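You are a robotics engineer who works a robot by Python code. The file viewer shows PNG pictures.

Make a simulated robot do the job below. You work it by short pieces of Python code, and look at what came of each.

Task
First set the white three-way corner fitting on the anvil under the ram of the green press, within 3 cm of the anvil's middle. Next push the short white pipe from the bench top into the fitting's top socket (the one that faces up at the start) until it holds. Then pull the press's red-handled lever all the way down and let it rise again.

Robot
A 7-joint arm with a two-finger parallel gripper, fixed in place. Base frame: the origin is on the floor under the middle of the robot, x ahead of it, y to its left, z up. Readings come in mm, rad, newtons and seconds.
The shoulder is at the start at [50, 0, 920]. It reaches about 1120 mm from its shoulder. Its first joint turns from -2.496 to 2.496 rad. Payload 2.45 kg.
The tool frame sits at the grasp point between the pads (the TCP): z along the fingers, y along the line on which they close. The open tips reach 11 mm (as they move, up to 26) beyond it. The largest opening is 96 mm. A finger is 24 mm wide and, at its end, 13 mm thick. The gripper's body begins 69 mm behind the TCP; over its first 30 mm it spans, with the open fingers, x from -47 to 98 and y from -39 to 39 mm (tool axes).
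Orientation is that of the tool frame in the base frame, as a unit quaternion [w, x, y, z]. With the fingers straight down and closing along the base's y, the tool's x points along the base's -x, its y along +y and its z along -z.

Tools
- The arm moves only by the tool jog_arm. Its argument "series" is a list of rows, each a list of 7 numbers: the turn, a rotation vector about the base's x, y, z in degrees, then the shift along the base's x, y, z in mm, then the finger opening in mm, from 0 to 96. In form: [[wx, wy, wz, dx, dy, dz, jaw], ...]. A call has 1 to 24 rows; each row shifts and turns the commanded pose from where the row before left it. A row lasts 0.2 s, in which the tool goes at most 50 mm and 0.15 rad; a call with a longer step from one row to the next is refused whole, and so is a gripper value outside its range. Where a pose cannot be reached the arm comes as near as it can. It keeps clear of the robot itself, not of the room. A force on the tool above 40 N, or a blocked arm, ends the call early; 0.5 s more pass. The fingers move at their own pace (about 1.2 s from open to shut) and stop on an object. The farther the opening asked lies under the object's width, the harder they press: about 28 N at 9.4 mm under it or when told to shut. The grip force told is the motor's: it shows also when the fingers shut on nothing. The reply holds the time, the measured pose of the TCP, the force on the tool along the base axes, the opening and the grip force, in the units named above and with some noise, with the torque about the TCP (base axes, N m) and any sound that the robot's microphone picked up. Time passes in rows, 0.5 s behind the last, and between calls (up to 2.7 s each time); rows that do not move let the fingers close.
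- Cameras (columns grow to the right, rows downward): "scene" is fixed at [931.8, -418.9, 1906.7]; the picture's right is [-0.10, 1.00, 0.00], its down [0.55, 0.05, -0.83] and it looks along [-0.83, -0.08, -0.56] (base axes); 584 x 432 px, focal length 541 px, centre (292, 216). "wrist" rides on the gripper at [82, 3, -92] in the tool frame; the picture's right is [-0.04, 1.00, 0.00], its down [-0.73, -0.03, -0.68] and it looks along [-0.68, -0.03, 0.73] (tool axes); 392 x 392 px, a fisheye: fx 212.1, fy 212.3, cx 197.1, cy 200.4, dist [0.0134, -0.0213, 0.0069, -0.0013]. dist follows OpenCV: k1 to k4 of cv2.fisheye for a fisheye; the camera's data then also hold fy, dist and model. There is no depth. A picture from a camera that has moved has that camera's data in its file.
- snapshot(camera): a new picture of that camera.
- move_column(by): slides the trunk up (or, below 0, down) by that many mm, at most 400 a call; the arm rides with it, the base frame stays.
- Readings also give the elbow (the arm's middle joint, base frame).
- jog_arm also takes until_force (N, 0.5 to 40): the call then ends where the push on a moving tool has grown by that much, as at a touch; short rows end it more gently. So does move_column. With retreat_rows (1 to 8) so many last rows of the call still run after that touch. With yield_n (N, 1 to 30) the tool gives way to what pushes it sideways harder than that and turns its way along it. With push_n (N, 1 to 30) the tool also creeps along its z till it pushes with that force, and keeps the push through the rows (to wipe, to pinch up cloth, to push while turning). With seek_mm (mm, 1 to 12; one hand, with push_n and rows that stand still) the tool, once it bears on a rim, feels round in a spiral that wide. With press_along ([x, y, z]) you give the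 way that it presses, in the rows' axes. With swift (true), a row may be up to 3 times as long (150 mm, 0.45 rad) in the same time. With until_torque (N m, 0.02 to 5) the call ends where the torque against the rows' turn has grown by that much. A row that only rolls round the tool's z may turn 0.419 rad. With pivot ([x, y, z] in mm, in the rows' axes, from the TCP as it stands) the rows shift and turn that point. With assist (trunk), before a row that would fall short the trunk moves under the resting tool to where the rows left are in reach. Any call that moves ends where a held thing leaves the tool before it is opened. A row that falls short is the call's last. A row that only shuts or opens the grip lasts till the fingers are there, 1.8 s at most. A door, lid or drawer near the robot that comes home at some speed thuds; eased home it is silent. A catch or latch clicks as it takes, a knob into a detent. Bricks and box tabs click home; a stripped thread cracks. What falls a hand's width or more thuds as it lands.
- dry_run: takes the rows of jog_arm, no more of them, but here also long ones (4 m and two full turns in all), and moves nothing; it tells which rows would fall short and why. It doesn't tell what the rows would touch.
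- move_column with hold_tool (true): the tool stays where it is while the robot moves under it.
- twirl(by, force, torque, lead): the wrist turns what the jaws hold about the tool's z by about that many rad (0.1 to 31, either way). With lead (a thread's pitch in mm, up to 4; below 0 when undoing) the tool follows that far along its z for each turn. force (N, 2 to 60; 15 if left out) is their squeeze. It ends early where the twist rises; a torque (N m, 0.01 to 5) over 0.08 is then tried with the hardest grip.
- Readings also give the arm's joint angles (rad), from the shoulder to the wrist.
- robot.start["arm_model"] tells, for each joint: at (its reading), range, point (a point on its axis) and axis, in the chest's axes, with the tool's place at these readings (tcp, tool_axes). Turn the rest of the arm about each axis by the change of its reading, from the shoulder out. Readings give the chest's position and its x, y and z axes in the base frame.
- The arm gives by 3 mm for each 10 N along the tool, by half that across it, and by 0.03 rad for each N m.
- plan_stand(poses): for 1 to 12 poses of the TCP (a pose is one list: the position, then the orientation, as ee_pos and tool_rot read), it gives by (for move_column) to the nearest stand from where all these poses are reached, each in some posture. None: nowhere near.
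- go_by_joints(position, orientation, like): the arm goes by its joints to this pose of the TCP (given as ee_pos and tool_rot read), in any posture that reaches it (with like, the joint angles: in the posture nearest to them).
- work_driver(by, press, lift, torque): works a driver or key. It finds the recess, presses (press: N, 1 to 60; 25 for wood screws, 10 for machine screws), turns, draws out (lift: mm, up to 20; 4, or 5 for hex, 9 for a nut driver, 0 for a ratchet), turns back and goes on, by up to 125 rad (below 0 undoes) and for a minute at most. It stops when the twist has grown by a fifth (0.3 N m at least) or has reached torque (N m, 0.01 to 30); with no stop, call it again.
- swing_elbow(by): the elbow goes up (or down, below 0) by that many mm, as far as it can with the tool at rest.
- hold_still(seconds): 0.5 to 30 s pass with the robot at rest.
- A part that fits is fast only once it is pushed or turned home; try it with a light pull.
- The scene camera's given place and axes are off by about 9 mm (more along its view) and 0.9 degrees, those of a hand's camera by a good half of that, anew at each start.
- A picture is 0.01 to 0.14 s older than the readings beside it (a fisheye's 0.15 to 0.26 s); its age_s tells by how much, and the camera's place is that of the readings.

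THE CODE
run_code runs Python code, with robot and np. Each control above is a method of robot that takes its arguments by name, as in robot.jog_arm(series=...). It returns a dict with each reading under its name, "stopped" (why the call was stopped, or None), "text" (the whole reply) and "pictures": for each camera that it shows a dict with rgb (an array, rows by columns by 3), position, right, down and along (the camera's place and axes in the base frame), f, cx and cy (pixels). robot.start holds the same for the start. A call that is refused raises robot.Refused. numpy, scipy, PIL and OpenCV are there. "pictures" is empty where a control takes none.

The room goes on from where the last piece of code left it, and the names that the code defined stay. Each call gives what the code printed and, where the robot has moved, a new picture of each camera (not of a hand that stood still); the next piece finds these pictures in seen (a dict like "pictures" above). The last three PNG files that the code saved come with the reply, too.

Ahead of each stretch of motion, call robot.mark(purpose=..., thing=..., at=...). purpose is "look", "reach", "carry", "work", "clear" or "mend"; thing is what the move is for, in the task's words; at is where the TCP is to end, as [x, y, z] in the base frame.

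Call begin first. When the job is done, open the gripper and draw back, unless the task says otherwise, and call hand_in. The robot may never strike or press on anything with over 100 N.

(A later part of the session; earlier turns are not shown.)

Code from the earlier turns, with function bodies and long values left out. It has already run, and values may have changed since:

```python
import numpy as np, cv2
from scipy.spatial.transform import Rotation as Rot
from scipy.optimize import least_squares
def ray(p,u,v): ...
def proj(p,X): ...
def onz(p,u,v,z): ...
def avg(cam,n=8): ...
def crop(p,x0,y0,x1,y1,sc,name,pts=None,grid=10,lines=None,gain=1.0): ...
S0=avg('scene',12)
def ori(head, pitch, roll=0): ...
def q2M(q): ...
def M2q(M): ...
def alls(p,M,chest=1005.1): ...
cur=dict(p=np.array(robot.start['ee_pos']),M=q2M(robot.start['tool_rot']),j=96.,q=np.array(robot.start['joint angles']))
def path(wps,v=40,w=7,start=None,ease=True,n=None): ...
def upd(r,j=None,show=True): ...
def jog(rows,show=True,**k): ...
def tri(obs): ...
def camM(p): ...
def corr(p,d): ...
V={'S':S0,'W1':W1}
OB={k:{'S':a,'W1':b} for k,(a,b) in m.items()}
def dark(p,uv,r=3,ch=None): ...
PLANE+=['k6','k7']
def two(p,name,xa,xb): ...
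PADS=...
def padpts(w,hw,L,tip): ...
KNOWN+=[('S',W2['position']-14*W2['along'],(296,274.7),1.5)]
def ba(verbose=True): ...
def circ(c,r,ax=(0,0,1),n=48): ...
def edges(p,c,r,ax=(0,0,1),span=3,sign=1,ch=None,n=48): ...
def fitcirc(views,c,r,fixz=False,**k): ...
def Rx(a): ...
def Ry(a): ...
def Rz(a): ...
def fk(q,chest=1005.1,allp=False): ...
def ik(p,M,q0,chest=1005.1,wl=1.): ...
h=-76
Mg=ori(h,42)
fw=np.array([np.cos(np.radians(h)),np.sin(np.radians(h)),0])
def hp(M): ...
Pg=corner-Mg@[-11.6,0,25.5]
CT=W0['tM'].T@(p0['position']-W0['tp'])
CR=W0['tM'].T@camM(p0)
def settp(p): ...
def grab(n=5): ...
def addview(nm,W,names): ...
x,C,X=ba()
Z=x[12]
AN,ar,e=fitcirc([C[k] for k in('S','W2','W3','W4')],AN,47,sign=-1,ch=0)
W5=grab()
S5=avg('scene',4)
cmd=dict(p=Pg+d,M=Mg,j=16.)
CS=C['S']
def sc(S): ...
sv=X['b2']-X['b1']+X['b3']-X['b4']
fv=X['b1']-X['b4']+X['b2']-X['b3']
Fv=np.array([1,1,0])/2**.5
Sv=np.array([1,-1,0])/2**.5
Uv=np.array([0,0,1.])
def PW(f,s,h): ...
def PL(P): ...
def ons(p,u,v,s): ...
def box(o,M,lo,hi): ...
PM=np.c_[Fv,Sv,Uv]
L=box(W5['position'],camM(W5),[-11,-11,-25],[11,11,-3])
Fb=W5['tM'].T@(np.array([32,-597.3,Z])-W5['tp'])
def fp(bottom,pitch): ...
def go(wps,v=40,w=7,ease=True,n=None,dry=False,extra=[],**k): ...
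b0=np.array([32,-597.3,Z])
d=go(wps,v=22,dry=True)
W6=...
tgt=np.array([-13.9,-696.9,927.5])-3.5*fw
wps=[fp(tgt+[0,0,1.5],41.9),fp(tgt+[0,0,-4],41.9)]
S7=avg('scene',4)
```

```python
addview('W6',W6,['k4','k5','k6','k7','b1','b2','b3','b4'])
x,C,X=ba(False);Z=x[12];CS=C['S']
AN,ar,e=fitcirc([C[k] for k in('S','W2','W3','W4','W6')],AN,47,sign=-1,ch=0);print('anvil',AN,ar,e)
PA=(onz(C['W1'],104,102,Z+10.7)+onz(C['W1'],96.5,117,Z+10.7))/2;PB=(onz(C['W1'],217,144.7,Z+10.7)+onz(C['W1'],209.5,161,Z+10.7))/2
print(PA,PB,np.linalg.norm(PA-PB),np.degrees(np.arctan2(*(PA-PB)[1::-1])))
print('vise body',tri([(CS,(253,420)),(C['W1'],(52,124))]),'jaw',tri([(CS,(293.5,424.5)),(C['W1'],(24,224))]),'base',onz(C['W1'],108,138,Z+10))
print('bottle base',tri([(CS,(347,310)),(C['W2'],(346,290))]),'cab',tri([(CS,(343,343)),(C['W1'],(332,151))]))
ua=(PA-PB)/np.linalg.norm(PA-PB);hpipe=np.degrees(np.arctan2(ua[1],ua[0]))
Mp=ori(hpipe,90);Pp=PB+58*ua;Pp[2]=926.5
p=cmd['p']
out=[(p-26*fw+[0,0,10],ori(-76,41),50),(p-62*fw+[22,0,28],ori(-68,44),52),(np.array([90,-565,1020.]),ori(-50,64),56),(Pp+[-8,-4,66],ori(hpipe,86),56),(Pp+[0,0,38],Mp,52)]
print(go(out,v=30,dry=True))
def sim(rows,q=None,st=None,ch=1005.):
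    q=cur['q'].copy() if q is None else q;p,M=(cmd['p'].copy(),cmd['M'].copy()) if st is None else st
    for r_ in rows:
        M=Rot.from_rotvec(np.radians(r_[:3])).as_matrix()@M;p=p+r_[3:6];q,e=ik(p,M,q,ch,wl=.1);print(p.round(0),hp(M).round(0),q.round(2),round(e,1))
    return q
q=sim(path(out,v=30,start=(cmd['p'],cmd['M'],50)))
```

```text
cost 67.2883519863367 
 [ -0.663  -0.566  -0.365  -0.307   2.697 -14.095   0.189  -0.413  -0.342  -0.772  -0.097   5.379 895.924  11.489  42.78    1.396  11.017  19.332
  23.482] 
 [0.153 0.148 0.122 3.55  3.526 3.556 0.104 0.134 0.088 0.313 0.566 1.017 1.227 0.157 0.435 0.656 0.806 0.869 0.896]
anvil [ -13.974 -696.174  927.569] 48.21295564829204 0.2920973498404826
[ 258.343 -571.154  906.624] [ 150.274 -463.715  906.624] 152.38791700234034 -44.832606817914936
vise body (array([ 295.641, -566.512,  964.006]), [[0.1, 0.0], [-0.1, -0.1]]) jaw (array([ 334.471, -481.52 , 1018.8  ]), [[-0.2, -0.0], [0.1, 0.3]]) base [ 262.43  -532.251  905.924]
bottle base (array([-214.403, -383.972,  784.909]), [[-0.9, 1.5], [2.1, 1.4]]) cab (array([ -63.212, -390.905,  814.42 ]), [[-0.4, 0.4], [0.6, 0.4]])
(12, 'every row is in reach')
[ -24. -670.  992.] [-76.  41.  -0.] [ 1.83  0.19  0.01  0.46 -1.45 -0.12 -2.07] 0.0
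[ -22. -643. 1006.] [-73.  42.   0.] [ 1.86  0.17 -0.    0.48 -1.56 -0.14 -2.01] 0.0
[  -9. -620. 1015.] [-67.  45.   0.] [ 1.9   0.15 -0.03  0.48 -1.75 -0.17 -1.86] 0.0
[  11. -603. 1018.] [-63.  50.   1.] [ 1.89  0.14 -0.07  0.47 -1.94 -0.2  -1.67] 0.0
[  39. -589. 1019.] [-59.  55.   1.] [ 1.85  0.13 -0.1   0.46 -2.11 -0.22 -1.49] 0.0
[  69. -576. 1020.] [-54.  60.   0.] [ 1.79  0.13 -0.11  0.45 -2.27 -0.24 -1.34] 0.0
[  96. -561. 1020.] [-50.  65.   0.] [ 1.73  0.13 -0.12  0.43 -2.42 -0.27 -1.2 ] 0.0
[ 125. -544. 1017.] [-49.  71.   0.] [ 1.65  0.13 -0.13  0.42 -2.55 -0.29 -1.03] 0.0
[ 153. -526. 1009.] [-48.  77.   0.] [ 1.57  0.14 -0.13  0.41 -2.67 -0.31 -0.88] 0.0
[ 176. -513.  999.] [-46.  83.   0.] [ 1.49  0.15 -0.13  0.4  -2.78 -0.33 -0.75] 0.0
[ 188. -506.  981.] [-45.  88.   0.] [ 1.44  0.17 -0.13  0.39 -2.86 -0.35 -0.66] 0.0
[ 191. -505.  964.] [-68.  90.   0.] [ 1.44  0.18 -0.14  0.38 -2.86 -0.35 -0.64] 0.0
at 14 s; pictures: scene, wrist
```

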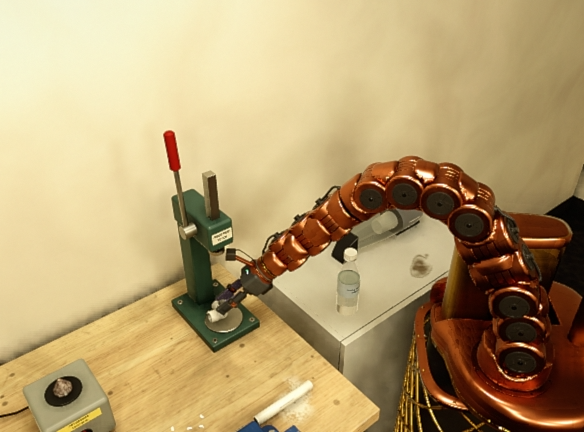

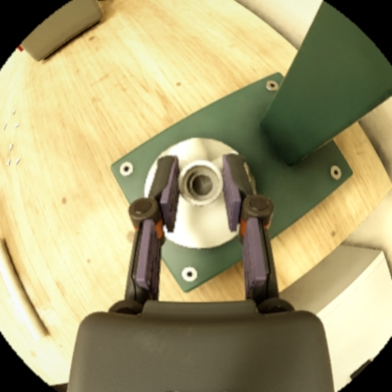

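```python
Mi=ori(-80,0);Pi=np.array([-15,-694.3,976+8+58])-18*Mi[:,2]
back=[(Pp,Mp,50),(Pp+[-5,0,70],Mp,50),(np.array([80,-570,1050.]),ori(-58,45),50),(Pi-55*Mi[:,2]+[10,0,2],ori(-75,6),50),(Pi,Mi,50)]
print(go(out+back,v=50,w=9,dry=True,n=24))
d=go(out+back[:1],v=30,dry=True);print(d)
if 'every' in d[1]:
    robot.mark(purpose='clear',thing='white three-way corner fitting',at=out[0][0].tolist())
    rows=[[0,0,0,0,0,0,48]]+path(out[:1],v=30,start=(cmd['p'],cmd['M'],48))
    jog(rows);cmd.update(p=out[0][0],M=out[0][1],j=50)
    W8=grab();S8=avg('scene',4)
    crop(W8,100,70,300,270,5,'a.png');crop(S8,175,225,285,350,8,'b.png')
```

```text
(24, 'every row is in reach')
(14, 'every row is in reach')
time_s: 15.6 | ee_pos: [-24.3, -659.3, 996.0] | tool_rot: [0.258, 0.716, -0.561, 0.326] | ft_force: [-0.6, 0.3, -0.3] | torque: [0.0, 0.03, -0.05] | gripper_width: 50.4 | gripper_force: 0.1 | joint angles: [1.812, 0.178, 0.045, 0.475, -1.407, -0.113, -2.171] | elbow: [-50.7, -324.4, 1336.4] | joints allow a turn about the tool's z of: [5.236, -1.396] | trunk travel left (down, up): [-580.0, 60.0] | chest position: [0.1, 0.4, 1004.7] | chest axes: [[1.0, 0.0, 0.0001], [0.0, 1.0, 0.0001], [-0.0001, -0.0001, 1.0]] 
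STOP: None
settled [ -24.291 -659.715  996.633] [-76.053  40.973   0.034]
at 16 s; pictures: scene, wrist, a.png, b.png
```

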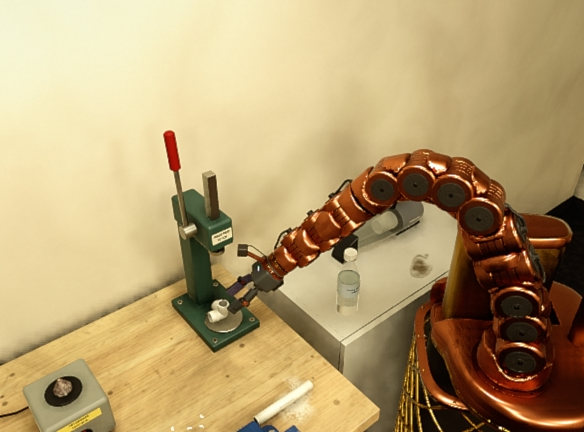

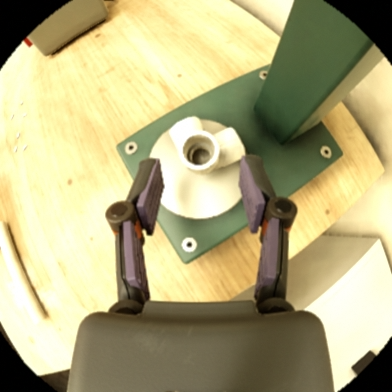

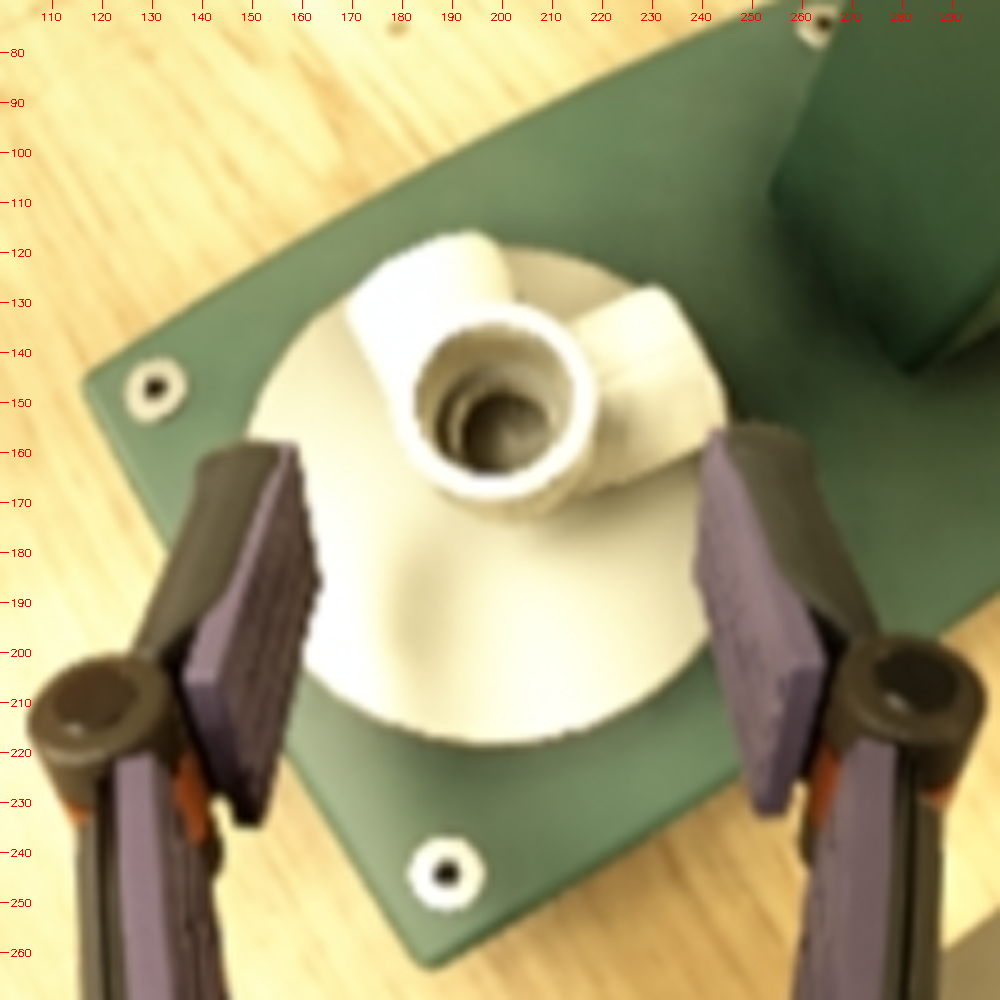

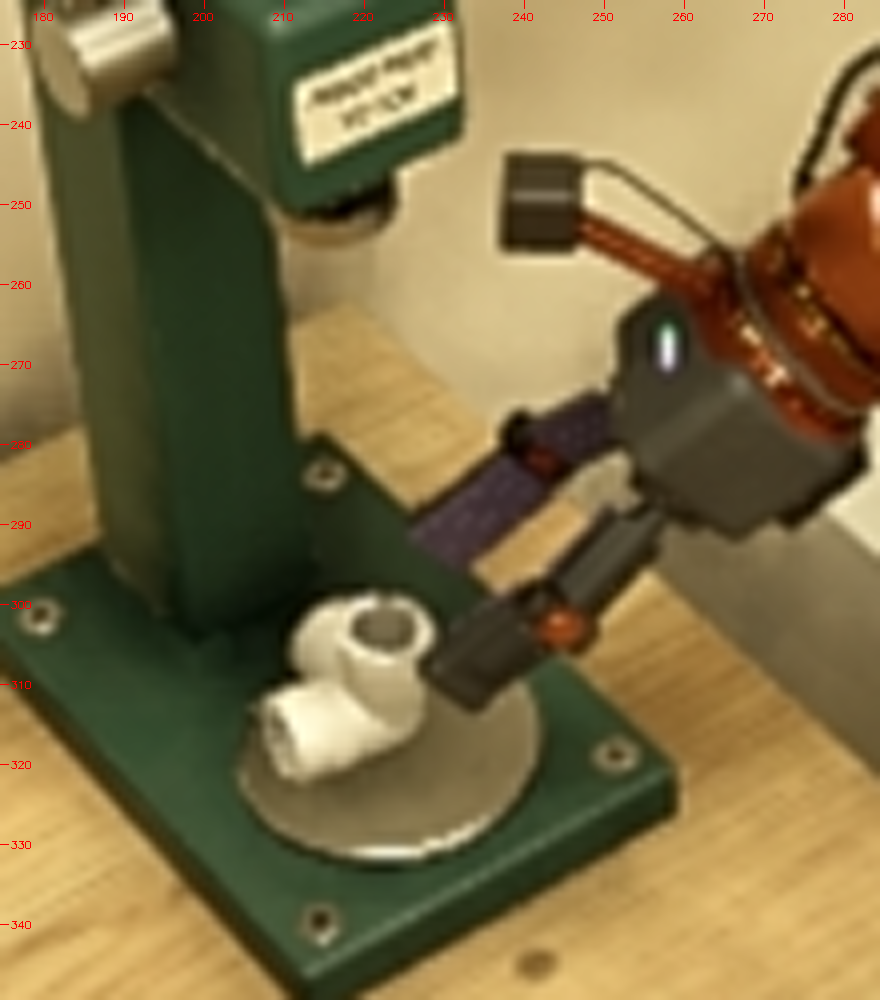

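```python
addview('W8',W8,['k5','k6','k7','b1','b2','b4'])
x,C,X=ba(False);Z=x[12];CS=C['S']
AN,ar,e=fitcirc([C[k] for k in('S','W2','W3','W4','W6','W8')],AN,47,sign=-1,ch=0);print('anvil',AN,ar,e)
FT,fr,e=fitcirc([sc(S8),C['W8']],[-15,-694.3,976],10.9,sign=1,span=2);print('socket',FT,fr,e,PL(FT))
print(fitcirc([corr(W8,x[6:12])],FT,10.9,fixz=True,sign=1,span=2))
d=go(out[1:],v=30,dry=True);print(d)
if 'every' in d[1]:
    robot.mark(purpose='reach',thing='short white pipe',at=Pp.tolist())
    go(out[1:],v=30)
    W9=grab();S9=avg('scene',4);c9=corr(W9,x[6:12])
    crop(W9,0,0,392,392,3,'a.png',grid=20,lines=[proj(c9,circ(PA,10.7,ua)),proj(c9,circ(PB,10.7,ua))],pts=proj(c9,list(X.values())),gain=1.5)
```

```text
cost 72.10616093552937 
 [ -0.712  -0.543  -0.368  -0.863   2.074 -11.695   0.177  -0.428  -0.354  -0.741  -0.159   5.397 896.283  11.493  42.778   1.41   11.069  19.386
  23.539] 
 [0.15  0.147 0.12  3.516 3.45  3.347 0.102 0.128 0.085 0.301 0.563 1.017 1.206 0.157 0.435 0.657 0.804 0.866 0.894]
anvil [ -13.673 -695.905  927.75 ] 48.056451508071675 0.3259124111176314
socket [ -14.995 -694.631  975.167] 10.994387588066003 0.29776185584362413 [-0.034 -1.835 47.417]
(array([ -14.536, -694.275,  975.167]), np.float64(11.031523136581319), np.float64(0.17582207863873037))
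(12, 'every row is in reach')
time_s: 18.5 | ee_pos: [190.9, -504.2, 963.5] | tool_rot: [0.002, 0.925, -0.38, -0.001] | ft_force: [0.3, 0.4, -0.7] | torque: [-0.01, -0.05, 0.02] | gripper_width: 51.5 | gripper_force: 0.0 | joint angles: [1.878, 0.133, -0.532, 0.325, -2.159, -0.436, -0.85] | elbow: [205.9, -295.3, 1315.7] | joints allow a turn about the tool's z of: [3.84, -2.269] | trunk travel left (down, up): [-580.0, 60.0] | chest position: [0.1, 0.4, 1004.6] | chest axes: [[1.0, 0.0, 0.0001], [0.0, 1.0, 0.0001], [-0.0001, -0.0001, 1.0]] 
STOP: None
cmd [ 191.406 -504.607  964.5  ] [-44.833  90.      0.   ]
settled [ 191.928 -505.78   962.143] [144.988  89.966   0.006]
at 18 s; pictures: scene, wrist, a.png
```

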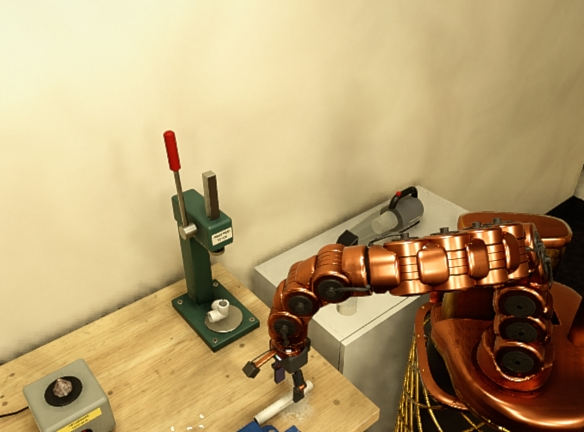

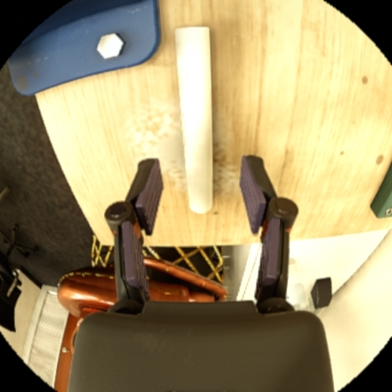

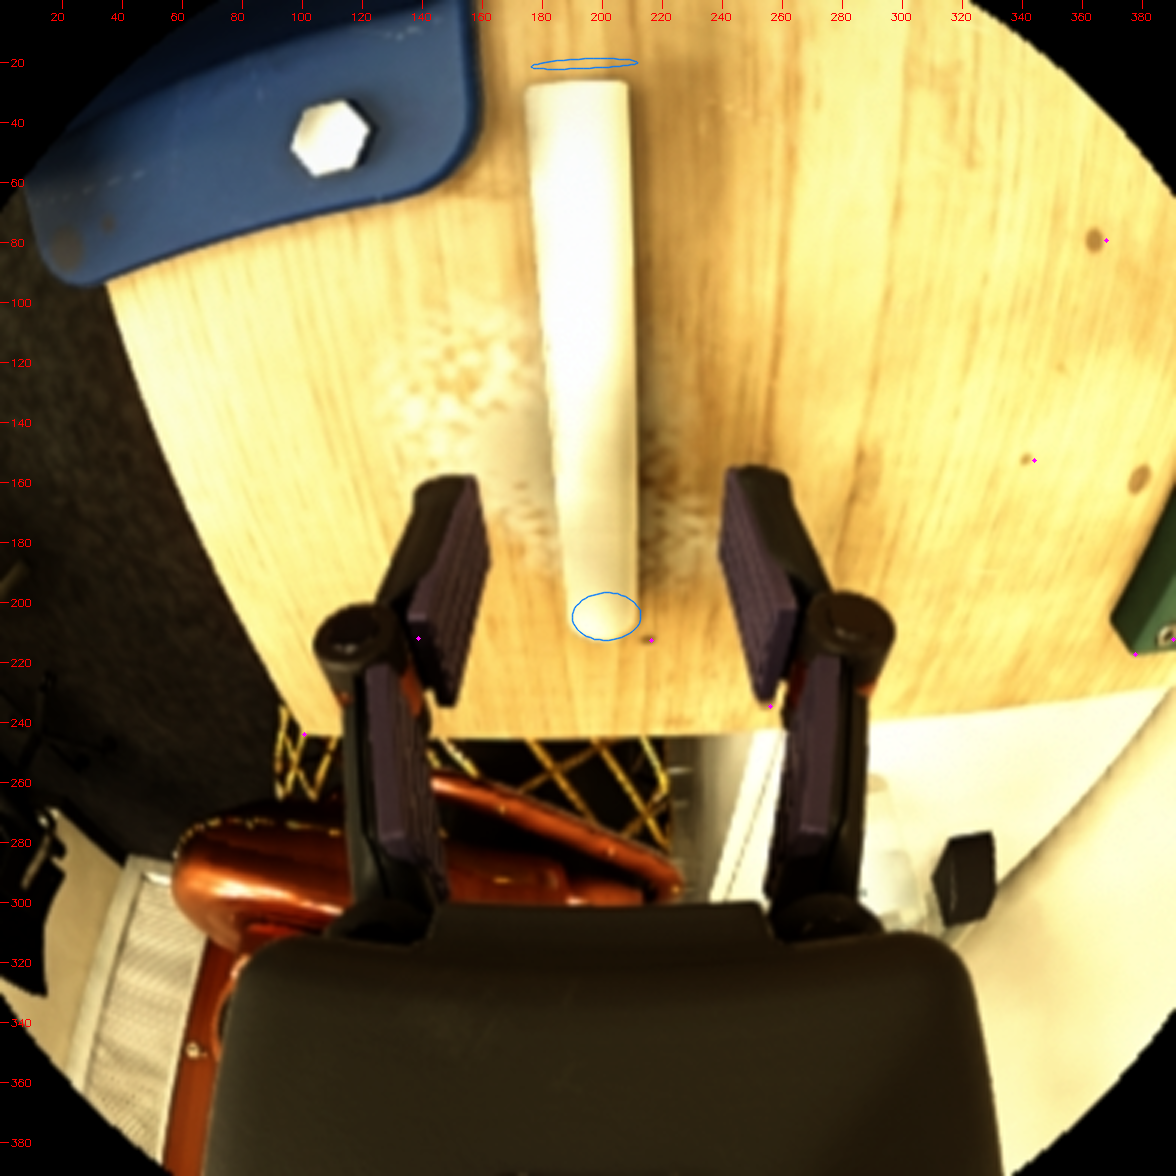

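```python
PV=np.array([.15,.15,.15,.7,.7,.7])
def ba(verbose=True):
    names=list(OB);wv=[k for k in V if k[0]=='W']
    X0=[tri([(V[c],uv) for c,uv in OB[n].items()])[0] for n in names]
    def cams(x): return {c:corr(V[c],x[:6]) if c[0]=='S' else corr(V[c],x[6:12]+x[19+6*wv.index(c):25+6*wv.index(c)]) for c in V}
    o=19+6*len(wv)
    def f(x):
        C=cams(x);X=x[o:].reshape(-1,3)
        r=[x[:3]/.6,x[3:6]/[5,5,9],x[6:9]/.35,x[9:12]/[3,3,5],(x[19:o].reshape(-1,6)/PV).ravel(),[x[15]/.6,(x[16]-11)/.6]]
        for n,P in zip(names,X):
            for c,uv in OB[n].items(): r.append((proj(C[c],P)[0]-uv)/(.2 if c[0]=='S' else .2))
            if n in PLANE: r.append([(P[2]-x[12])/.1])
        for c,P,uv,s in KNOWN: r.append((proj(C[c],P)[0]-uv)/s)
        for i,(p,uv) in enumerate(PADS):
            r.append((proj(corr(p,x[6:12]),p['tp']+padpts(p['w']+x[15],x[13],x[14],x[16+i])@p['tM'].T)-uv).ravel()/.7)
        return np.concatenate(r)
    x0=np.r_[np.zeros(12),900,11,38,0,11,18,22,np.zeros(6*len(wv)),np.ravel(X0)]
    r=least_squares(f,x0,loss='soft_l1',f_scale=2);x=r.x;sd=np.sqrt(np.diag(np.linalg.inv(r.jac.T@r.jac)))
    C=cams(x);X=dict(zip(names,x[o:].reshape(-1,3)))
    print('cost',r.cost,'\n',x[:19],'\n',sd[:19]);print(x[19:o].reshape(-1,6))
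    if verbose:
        for n in names: print(n,X[n].round(1),{c:(proj(C[c],X[n])[0]-uv).round(1).tolist() for c,uv in OB[n].items()})
    return x,C,X
V['W9']=W9
OB['k2']['W9']=dark(W9,(215,212.5),4);OB['k4']['W9']=dark(W9,(341.3,152.3),4);OB['k5']['W9']=dark(W9,(364,79.3),6);OB['corner']['W9']=(99.5,244)
OB['k8']={'S':dark(S8,(241.5,344.8),4),'W9':dark(W9,(379.2,159),6)};PLANE.append('k8')
x,C,X=ba();Z=x[12];CS=C['S']
c9=C['W9'];zz=Z+10.7
a=[onz(c9,u,v,zz) for u,v in[(175,28),(208.7,26)]];print(a,np.linalg.norm(a[0]-a[1]))
crop(W9,165,15,225,75,14,'a.png',grid=5);crop(W9,170,165,230,225,14,'b.png',grid=5,gain=2)
```

```text
cost 71.81664455013072 
 [ -0.696  -0.512  -0.381  -0.806   1.896 -13.537   0.216  -0.388  -0.34   -0.829   0.452   4.72  896.556  11.491  42.938   1.499  10.445  18.715
  22.867] 
 [0.135 0.139 0.115 3.295 3.193 3.936 0.1   0.107 0.095 0.257 0.477 0.932 1.072 0.15  0.411 0.596 0.609 0.68  0.704]
[[-0.154  0.098  0.004  0.144 -0.102 -0.53 ]
 [-0.006  0.031  0.025  0.294  0.08   0.794]
 [ 0.022 -0.192  0.332 -1.522  0.353  0.883]
 [-0.045 -0.003 -0.173 -0.142 -0.572  0.084]
 [-0.126 -0.272 -0.083  0.612  0.696  0.363]
 [-0.014  0.137 -0.083  0.132 -0.061 -0.331]
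 [ 0.128  0.186  0.149  0.304  0.719 -1.456]]
k1 [ 184.4 -401.2  896.6] {'S': [0.0, 0.0], 'W1': [0.0, -0.0]}
k2 [ 123.8 -458.4  896.6] {'S': [-0.1, 0.0], 'W1': [0.4, -0.2], 'W3': [0.1, -0.0], 'W9': [-0.4, -0.2]}
k3 [  60.5 -464.7  896.6] {'S': [0.1, 0.1], 'W1': [0.2, 0.0], 'W2': [-0.1, -0.1]}
k4 [  89.9 -598.9  896.6] {'S': [0.0, 0.0], 'W1': [0.0, -0.0], 'W2': [0.1, -0.0], 'W4': [0.0, 0.0], 'W6': [-0.1, -0.0], 'W9': [-0.1, -0.1]}
k5 [ 139.7 -655.8  896.5] {'S': [0.0, 0.0], 'W1': [-0.0, 0.1], 'W2': [0.0, 0.1], 'W3': [-0.0, -0.1], 'W4': [-0.0, 0.1], 'W6': [-0.2, 0.1], 'W8': [0.0, -0.0], 'W9': [0.4, 0.0]}
corner [ 191.5 -306.9  896.5] {'S': [-0.0, -0.1], 'W1': [-0.4, 0.1], 'W9': [0.2, 0.2]}
fit [  31.3 -597.1  944.1] {'S': [0.0, -0.0], 'W1': [-0.0, 0.0], 'W2': [0.1, -0.1], 'W3': [-0.1, 0.2], 'W4': [0.0, -0.1]}
b1 [ -20.9 -624.2  923.4] {'S': [0.2, -0.2], 'W1': [-0.2, 0.0], 'W2': [-0.0, 0.1], 'W3': [-0.1, -0.1], 'W4': [0.1, 0.0], 'W6': [0.1, 0.0], 'W8': [-0.1, 0.0]}
b2 [  57.4 -702.   923.4] {'S': [0.0, -0.0], 'W2': [-0.1, 0.0], 'W3': [0.1, -0.0], 'W4': [-0.1, 0.0], 'W6': [0.1, 0.0], 'W8': [0.0, 0.0]}
b3 [ -63.1 -823.6  923.6] {'S': [0.1, 0.2], 'W2': [-0.1, -0.1], 'W6': [0.1, 0.0]}
b4 [-141.9 -745.7  923.4] {'S': [-0.0, -0.1], 'W2': [0.1, 0.1], 'W6': [-0.1, 0.1], 'W8': [0.0, -0.1]}
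k6 [-166.8 -687.4  896.6] {'S': [-0.1, -0.1], 'W2': [0.0, 0.1], 'W3': [-0.0, 0.1], 'W6': [-0.1, -0.1], 'W8': [0.0, 0.0]}
k7 [  40.2 -819.   896.6] {'S': [-0.1, -0.1], 'W2': [-0.1, -0.0], 'W3': [0.0, 0.0], 'W4': [-0.0, 0.0], 'W6': [-0.0, 0.0], 'W8': [0.0, 0.0]}
k8 [  44.1 -639.9  896.6] {'S': [-0.1, 0.2], 'W9': [0.0, 0.1]}
[array([ 263.865, -560.996,  907.256]), array([ 249.431, -575.953,  907.256])] 20.78554021378518
at 18 s; pictures: a.png, b.png
```

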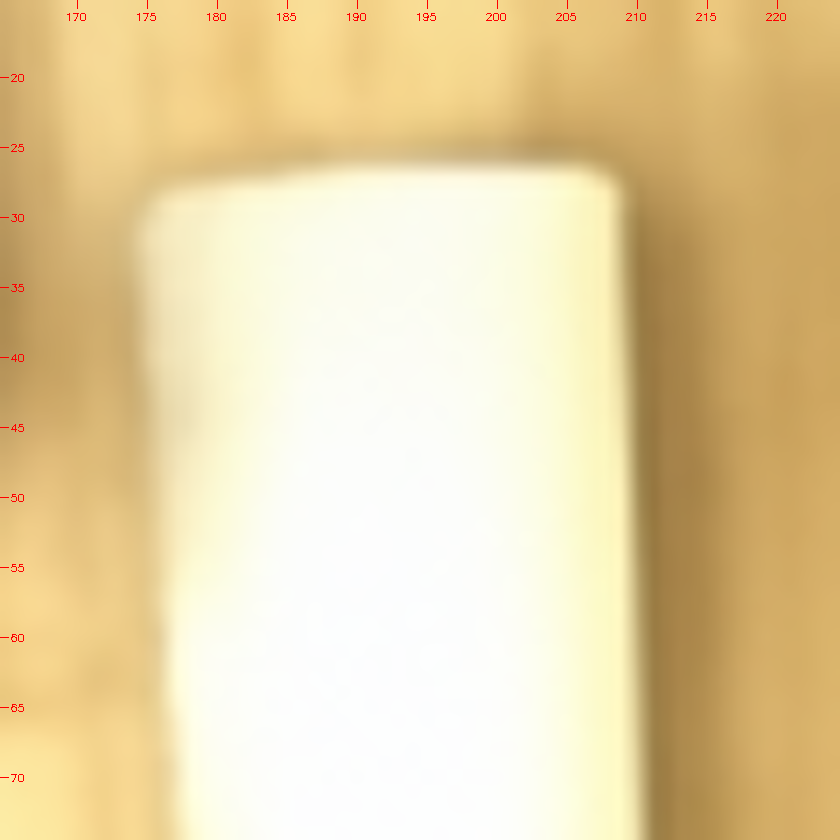

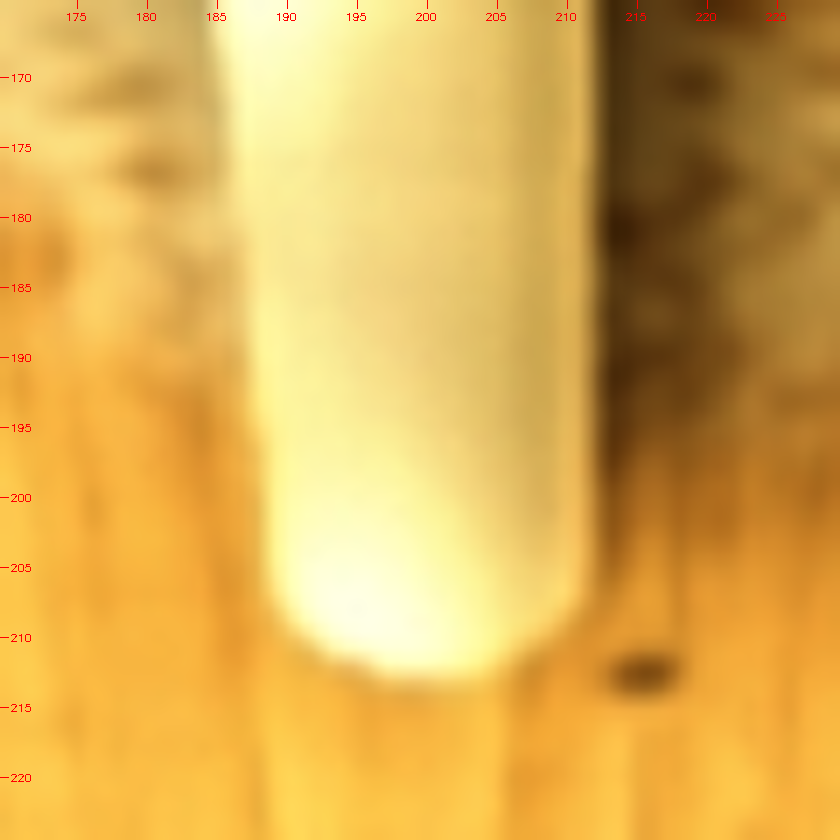

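```python
PA=(a[0]+a[1])/2;PB=onz(c9,200.4,205,zz);print(PA,PB,np.linalg.norm(PA-PB))
def totool(Cv,W,P):
    # point in the tool frame, through the camera frame
    cm=corr(W,x[6:12]);Q=cm['position']+camM(cm)@np.linalg.solve(camM(Cv),P-Cv['position']);return W['tM'].T@(Q-W['tp'])
ta,tb=totool(c9,W9,PA),totool(c9,W9,PB);print(ta,tb)
ymid=np.interp(0,[tb[0],ta[0]],[tb[1],ta[1]])
Pp=cur['p']+cur['M']@[0,ymid,0];Pp=(Pp+cmd['p']+cur['M']@[0,ymid,0])/2;Pp[2]=926;print(Pp)
go([(Pp,Mp,40)],v=14)
W10=grab();c10=corr(W10,x[6:12])
crop(W10,0,0,392,392,3,'a.png',grid=20,lines=[proj(c10,circ(PA,10.7,ua)),proj(c10,circ(PB,10.7,ua)),proj(c10,cur['p']+np.outer(np.linspace(-70,100,20),cur['M'][:,0])+18*cur['M'][:,2])],pts=proj(c10,list(X.values())),gain=1.5)
```

```text
[ 256.648 -568.474  907.256] [ 149.603 -462.887  907.256] 150.3571537689151
[89.386 -1.997 56.401] [-60.97   -1.629  56.181]
[ 192.919 -503.931  926.   ]
time_s: 19.9 | ee_pos: [193.5, -505.2, 926.2] | tool_rot: [0.002, 0.925, -0.381, -0.001] | ft_force: [0.1, -0.2, 0.5] | torque: [0.02, 0.01, 0.02] | gripper_width: 39.7 | gripper_force: 0.0 | joint angles: [1.822, 0.157, -0.525, 0.346, -2.166, -0.4, -0.862] | elbow: [207.3, -304.7, 1296.1] | joints allow a turn about the tool's z of: [3.84, -2.269] | trunk travel left (down, up): [-580.0, 60.0] | chest position: [0.1, 0.4, 1004.6] | chest axes: [[1.0, -0.0001, 0.0001], [0.0001, 1.0, 0.0001], [-0.0001, -0.0001, 1.0]] 
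STOP: None
cmd [ 192.919 -503.931  926.   ] [-44.833  90.      0.   ]
settled [ 194.699 -506.43   926.007] [-98.9    89.9     0.081]
at 20 s; pictures: scene, wrist, a.png
```

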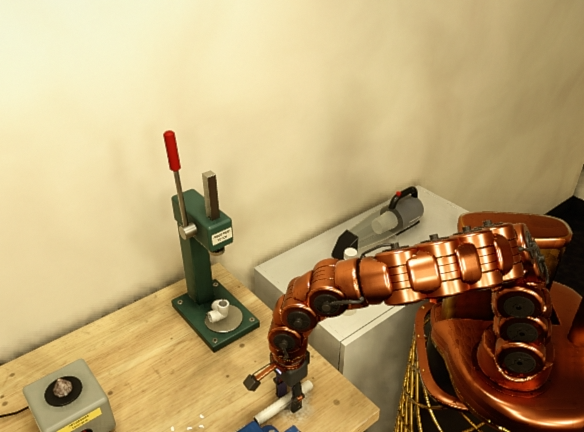

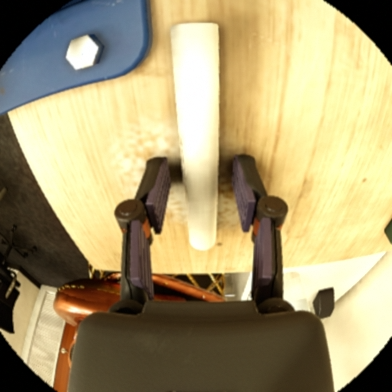

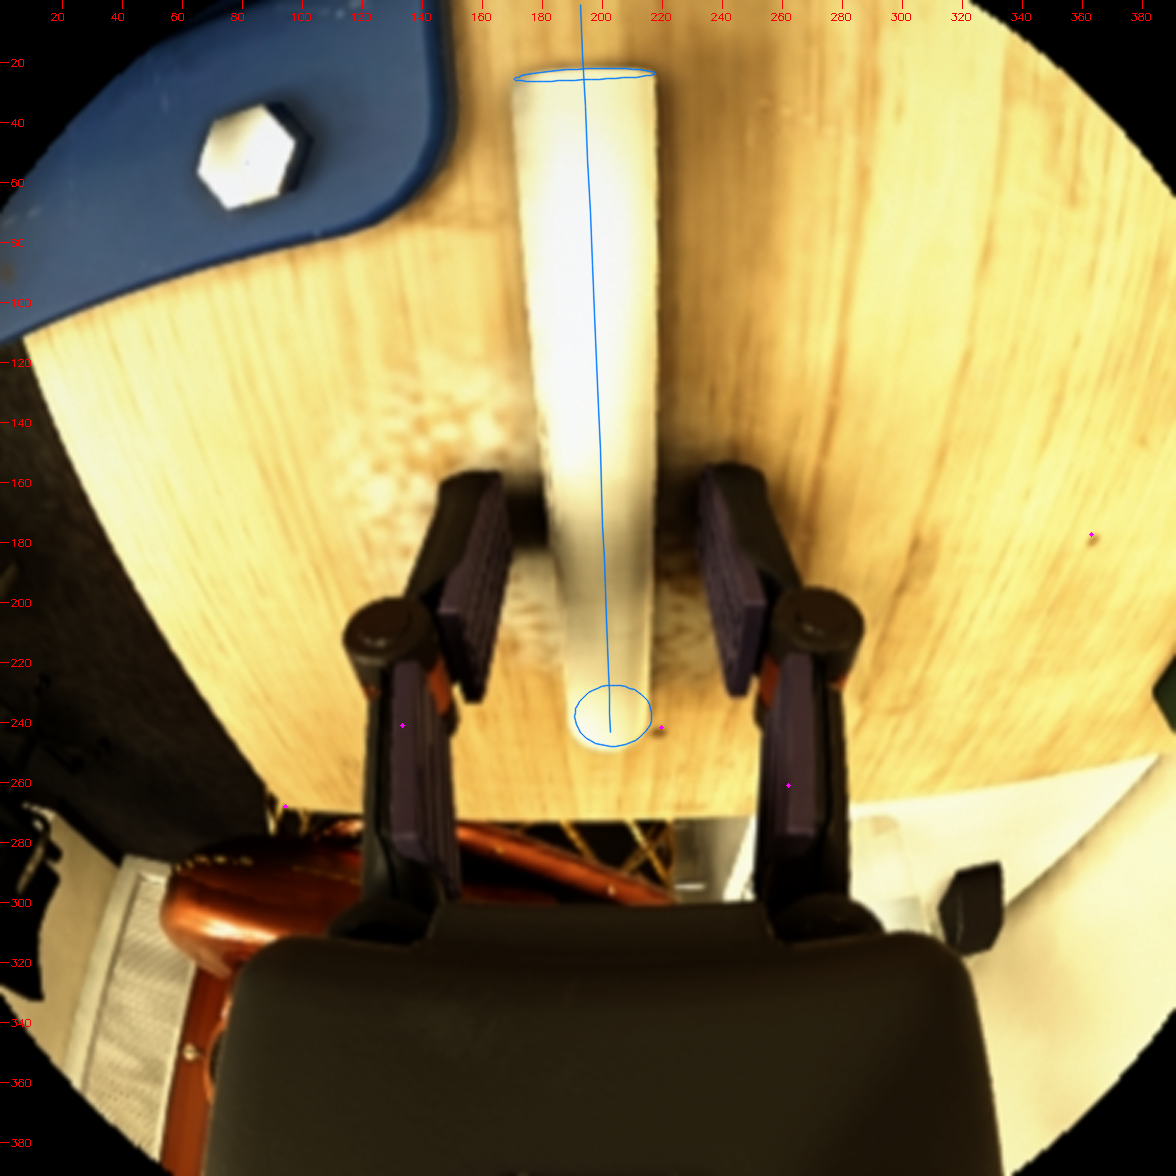

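```python
jog([[0,0,0,0,0,0,0]]);cmd['j']=0
W11=grab(8);c11=corr(W11,x[6:12])
def tcam(W):
    q=dict(W);q['position']=CT.copy();q['right'],q['down'],q['along']=CR.T;return corr(q,x[6:12])
t11=tcam(W11)
Lp=[circ(np.array([-65,0,18.]),10.65,(1,0,0)),circ(np.array([85,0,18.]),10.65,(1,0,0))]
crop(W11,130,10,270,270,4,'a.png',lines=[proj(t11,l) for l in Lp],gain=1.5)
crop(W11,170,205,235,265,14,'b.png',lines=[proj(t11,l) for l in Lp],gain=1.5,grid=5)
```

```text
time_s: 20.9 | ee_pos: [194.8, -504.1, 926.0] | tool_rot: [0.001, 0.924, -0.382, 0.0] | ft_force: [1.5, 0.6, 3.1] | mean force: [0.9, 0.68, 1.86] | torque: [0.02, -0.05, 0.03] | gripper_width: 21.0 | gripper_force: 27.8 | joint angles: [1.82, 0.155, -0.525, 0.346, -2.162, -0.4, -0.864] | elbow: [208.5, -305.0, 1296.8] | joints allow a turn about the tool's z of: [3.84, -2.269] | trunk travel left (down, up): [-580.0, 60.0] | chest position: [0.2, 0.5, 1004.6] | chest axes: [[1.0, 0.0001, 0.0], [-0.0001, 1.0, 0.0], [0.0, 0.0, 1.0]] 
STOP: None
settled [ 193.427 -505.489  925.98 ] [36.381 89.917 -0.082]
at 21 s; pictures: scene, wrist, a.png, b.png
```

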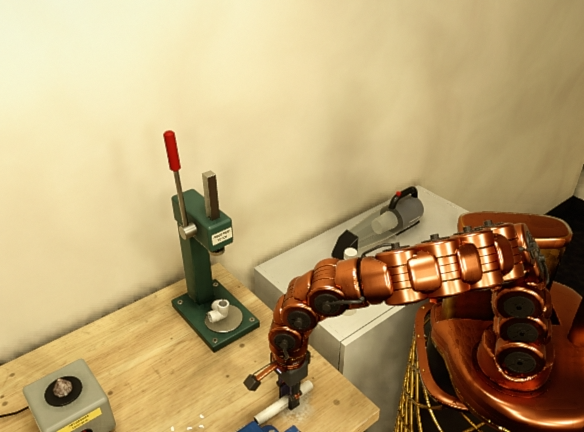

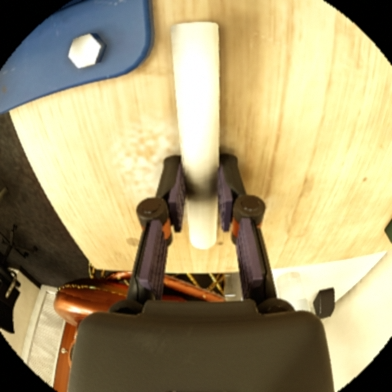

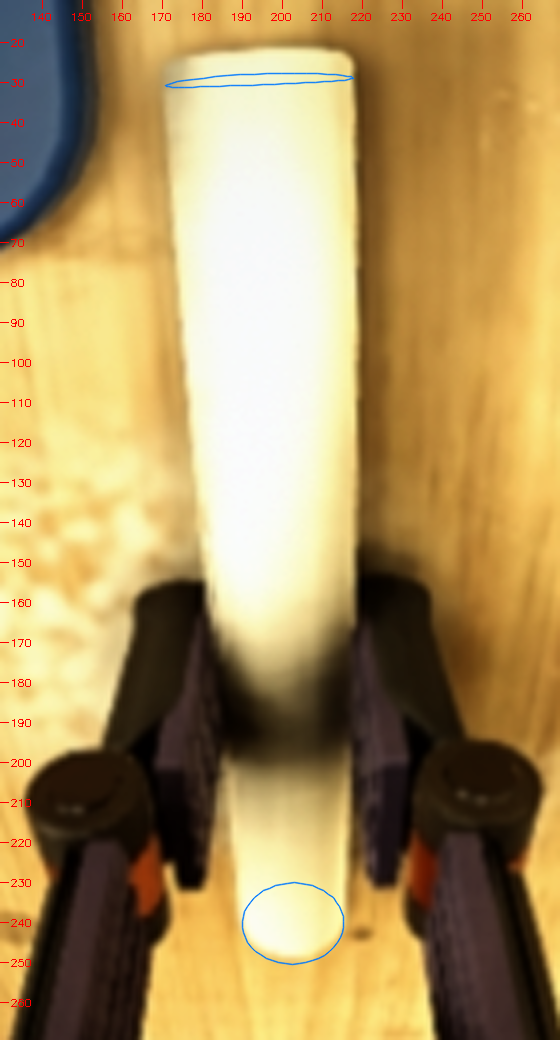

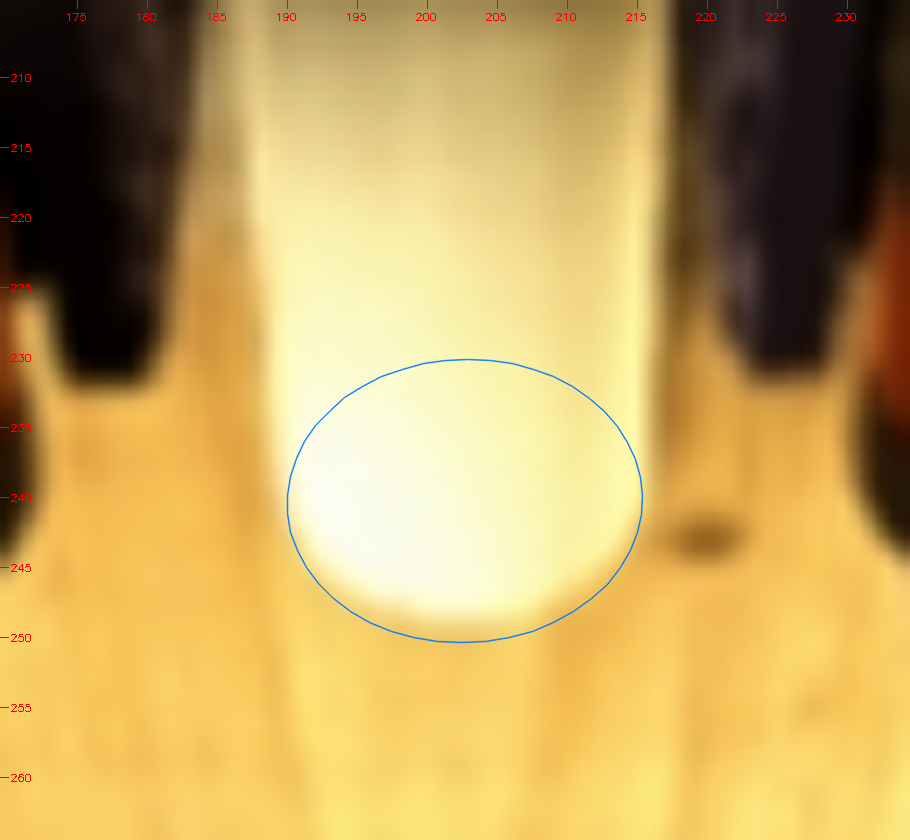

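```python
AN,ar,e=fitcirc([C[k] for k in('S','W2','W3','W4','W6','W8')],AN,47,sign=-1,ch=0);print('anvil',AN,ar,e)
FT,fr,e=fitcirc([sc(S8),C['W8']],FT,10.9,sign=1,span=2);print('socket',FT,fr,e,PL(FT))
Eb=np.array([-62.6,0,18.3]);Mi=ori(-78,0)
def ep(b,M=Mi): return (np.array(b)-M@Eb,M,0.)
wps=[(Pp+[-6,-2,42],ori(hpipe,87),0),(np.array([120,-575,1035.]),ori(-54,48),0),ep(FT+[62,22,11],ori(-70,12)),ep(FT+[34,10,8])]
d=go(wps,v=30,w=6.5,dry=True);print(d,go(wps+[ep(FT+[0,0,7]),ep(FT+[0,0,-20])],v=30,w=6.5,dry=True))
q=sim(path(wps,v=30,w=6.5,start=(cmd['p'],cmd['M'],0)))
print(fk(q,allp=True)[2][-6:])
if 'every' in d[1]:
    robot.mark(purpose='carry',thing='short white pipe',at=ep(FT+[0,0,3])[0].tolist())
    go(wps,v=30,w=6.5)
    W12=grab(8);c12=corr(W12,x[6:12]);S12=avg('scene',8)
    def pipel(W): return [W['tp']+circ(Eb+[l,0,0],10.65,(1,0,0))@W['tM'].T for l in(0,150.3)]
    crop(W12,0,0,392,392,3,'a.png',grid=20,lines=[proj(c12,l) for l in pipel(W12)+[circ(FT,fr),circ(AN,ar),circ(PW(0,0,213),18)]],pts=proj(c12,list(X.values())))
    crop(S12,185,225,285,340,9,'b.png',lines=[proj(CS,l) for l in pipel(W12)])
```

```text
anvil [ -13.777 -695.38   927.895] 48.083379176558594 0.3234834906319575
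socket [ -15.047 -694.052  975.431] 11.031549206387995 0.2980515101790439 [ 0.041 -1.837 47.536]
(17, 'every row is in reach') (19, 'every row is in reach')
[ 191. -504.  943.] [-45.  89.  -0.] [ 1.72  0.16 -0.43  0.37 -2.3  -0.38 -0.86] 0.0
[ 187. -506.  969.] [-46.  87.   0.] [ 1.65  0.15 -0.34  0.38 -2.43 -0.37 -0.86] 0.0
[ 179. -511.  985.] [-49.  80.   0.] [ 1.56  0.14 -0.22  0.42 -2.53 -0.31 -0.88] 0.0
[ 170. -520.  999.] [-50.  74.   1.] [ 1.53  0.13 -0.14  0.44 -2.58 -0.27 -0.92] 0.0
[ 159. -532. 1011.] [-51.  68.   1.] [ 1.54  0.12 -0.07  0.46 -2.58 -0.23 -0.99] 0.0
[ 146. -545. 1021.] [-52.  61.   1.] [ 1.55  0.11 -0.02  0.47 -2.55 -0.19 -1.1 ] 0.0
[ 134. -559. 1029.] [-53.  55.   0.] [ 1.57  0.11  0.05  0.49 -2.48 -0.16 -1.25] 0.0
[ 122. -573. 1034.] [-54.  49.   0.] [ 1.59  0.11  0.12  0.5  -2.38 -0.13 -1.45] 0.0
[ 110. -588. 1039.] [-57.  43.   1.] [ 1.59  0.11  0.21  0.51 -2.26 -0.09 -1.68] 0.0
[  98. -607. 1042.] [-60.  37.   1.] [ 1.55  0.11  0.35  0.51 -2.21 -0.04 -1.91] 0.0
[  86. -627. 1046.] [-62.  31.   1.] [ 1.49  0.11  0.52  0.5  -2.38  0.01 -2.  ] 0.0
[  74. -646. 1049.] [-65.  25.   1.] [ 1.45  0.12  0.63  0.49 -2.86  0.03 -1.68] 2.4
[  61. -660. 1051.] [-67.  19.   1.] [ 1.41  0.11  0.63  0.47 -2.86  0.02 -1.64] 29.3
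[  49. -667. 1051.] [-69.  14.   0.] [ 1.4   0.11  0.63  0.46 -2.86  0.02 -1.61] 56.8
[  36. -667. 1051.] [-73.   8.   0.] [ 1.41  0.1   0.63  0.46 -2.86  0.04 -1.58] 83.7
[  22. -667. 1048.] [-76.   3.   0.] [ 1.41  0.1   0.63  0.47 -2.86  0.07 -1.56] 110.6
[  15. -666. 1046.] [-78.  -0.  -0.] [ 1.41  0.1   0.63  0.47 -2.86  0.08 -1.54] 124.2
[[ -97.779 -310.448 1248.771]
 [ -70.974 -361.578 1226.438]
 [ -46.156 -421.533 1200.991]
 [ -26.879 -483.444 1175.426]
 [ -15.172 -538.042 1153.473]
 [  14.406 -675.995 1098.005]]
time_s: 25.4 | ee_pos: [13.9, -666.7, 1046.7] | tool_rot: [0.447, 0.549, -0.445, 0.549] | ft_force: [-0.2, -0.2, -1.5] | torque: [-0.03, 0.01, 0.0] | gripper_width: 21.0 | gripper_force: 27.6 | joint angles: [1.847, 0.204, -0.216, 0.59, -0.209, -0.51, -2.775] | elbow: [30.1, -343.6, 1256.5] | joints allow a turn about the tool's z of: [6.283, -0.698] | trunk travel left (down, up): [-580.0, 60.0] | chest position: [0.1, 0.3, 1004.4] | chest axes: [[1.0, -0.0001, 0.0001], [0.0001, 1.0, 0.0001], [-0.0001, -0.0001, 1.0]] 
STOP: None
cmd [  15.148 -666.151 1046.031] [-78.  -0.   0.]
settled [  16.132 -668.601 1046.511] [-78.105   0.054   0.054]
at 25 s; pictures: scene, wrist, a.png, b.png
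```

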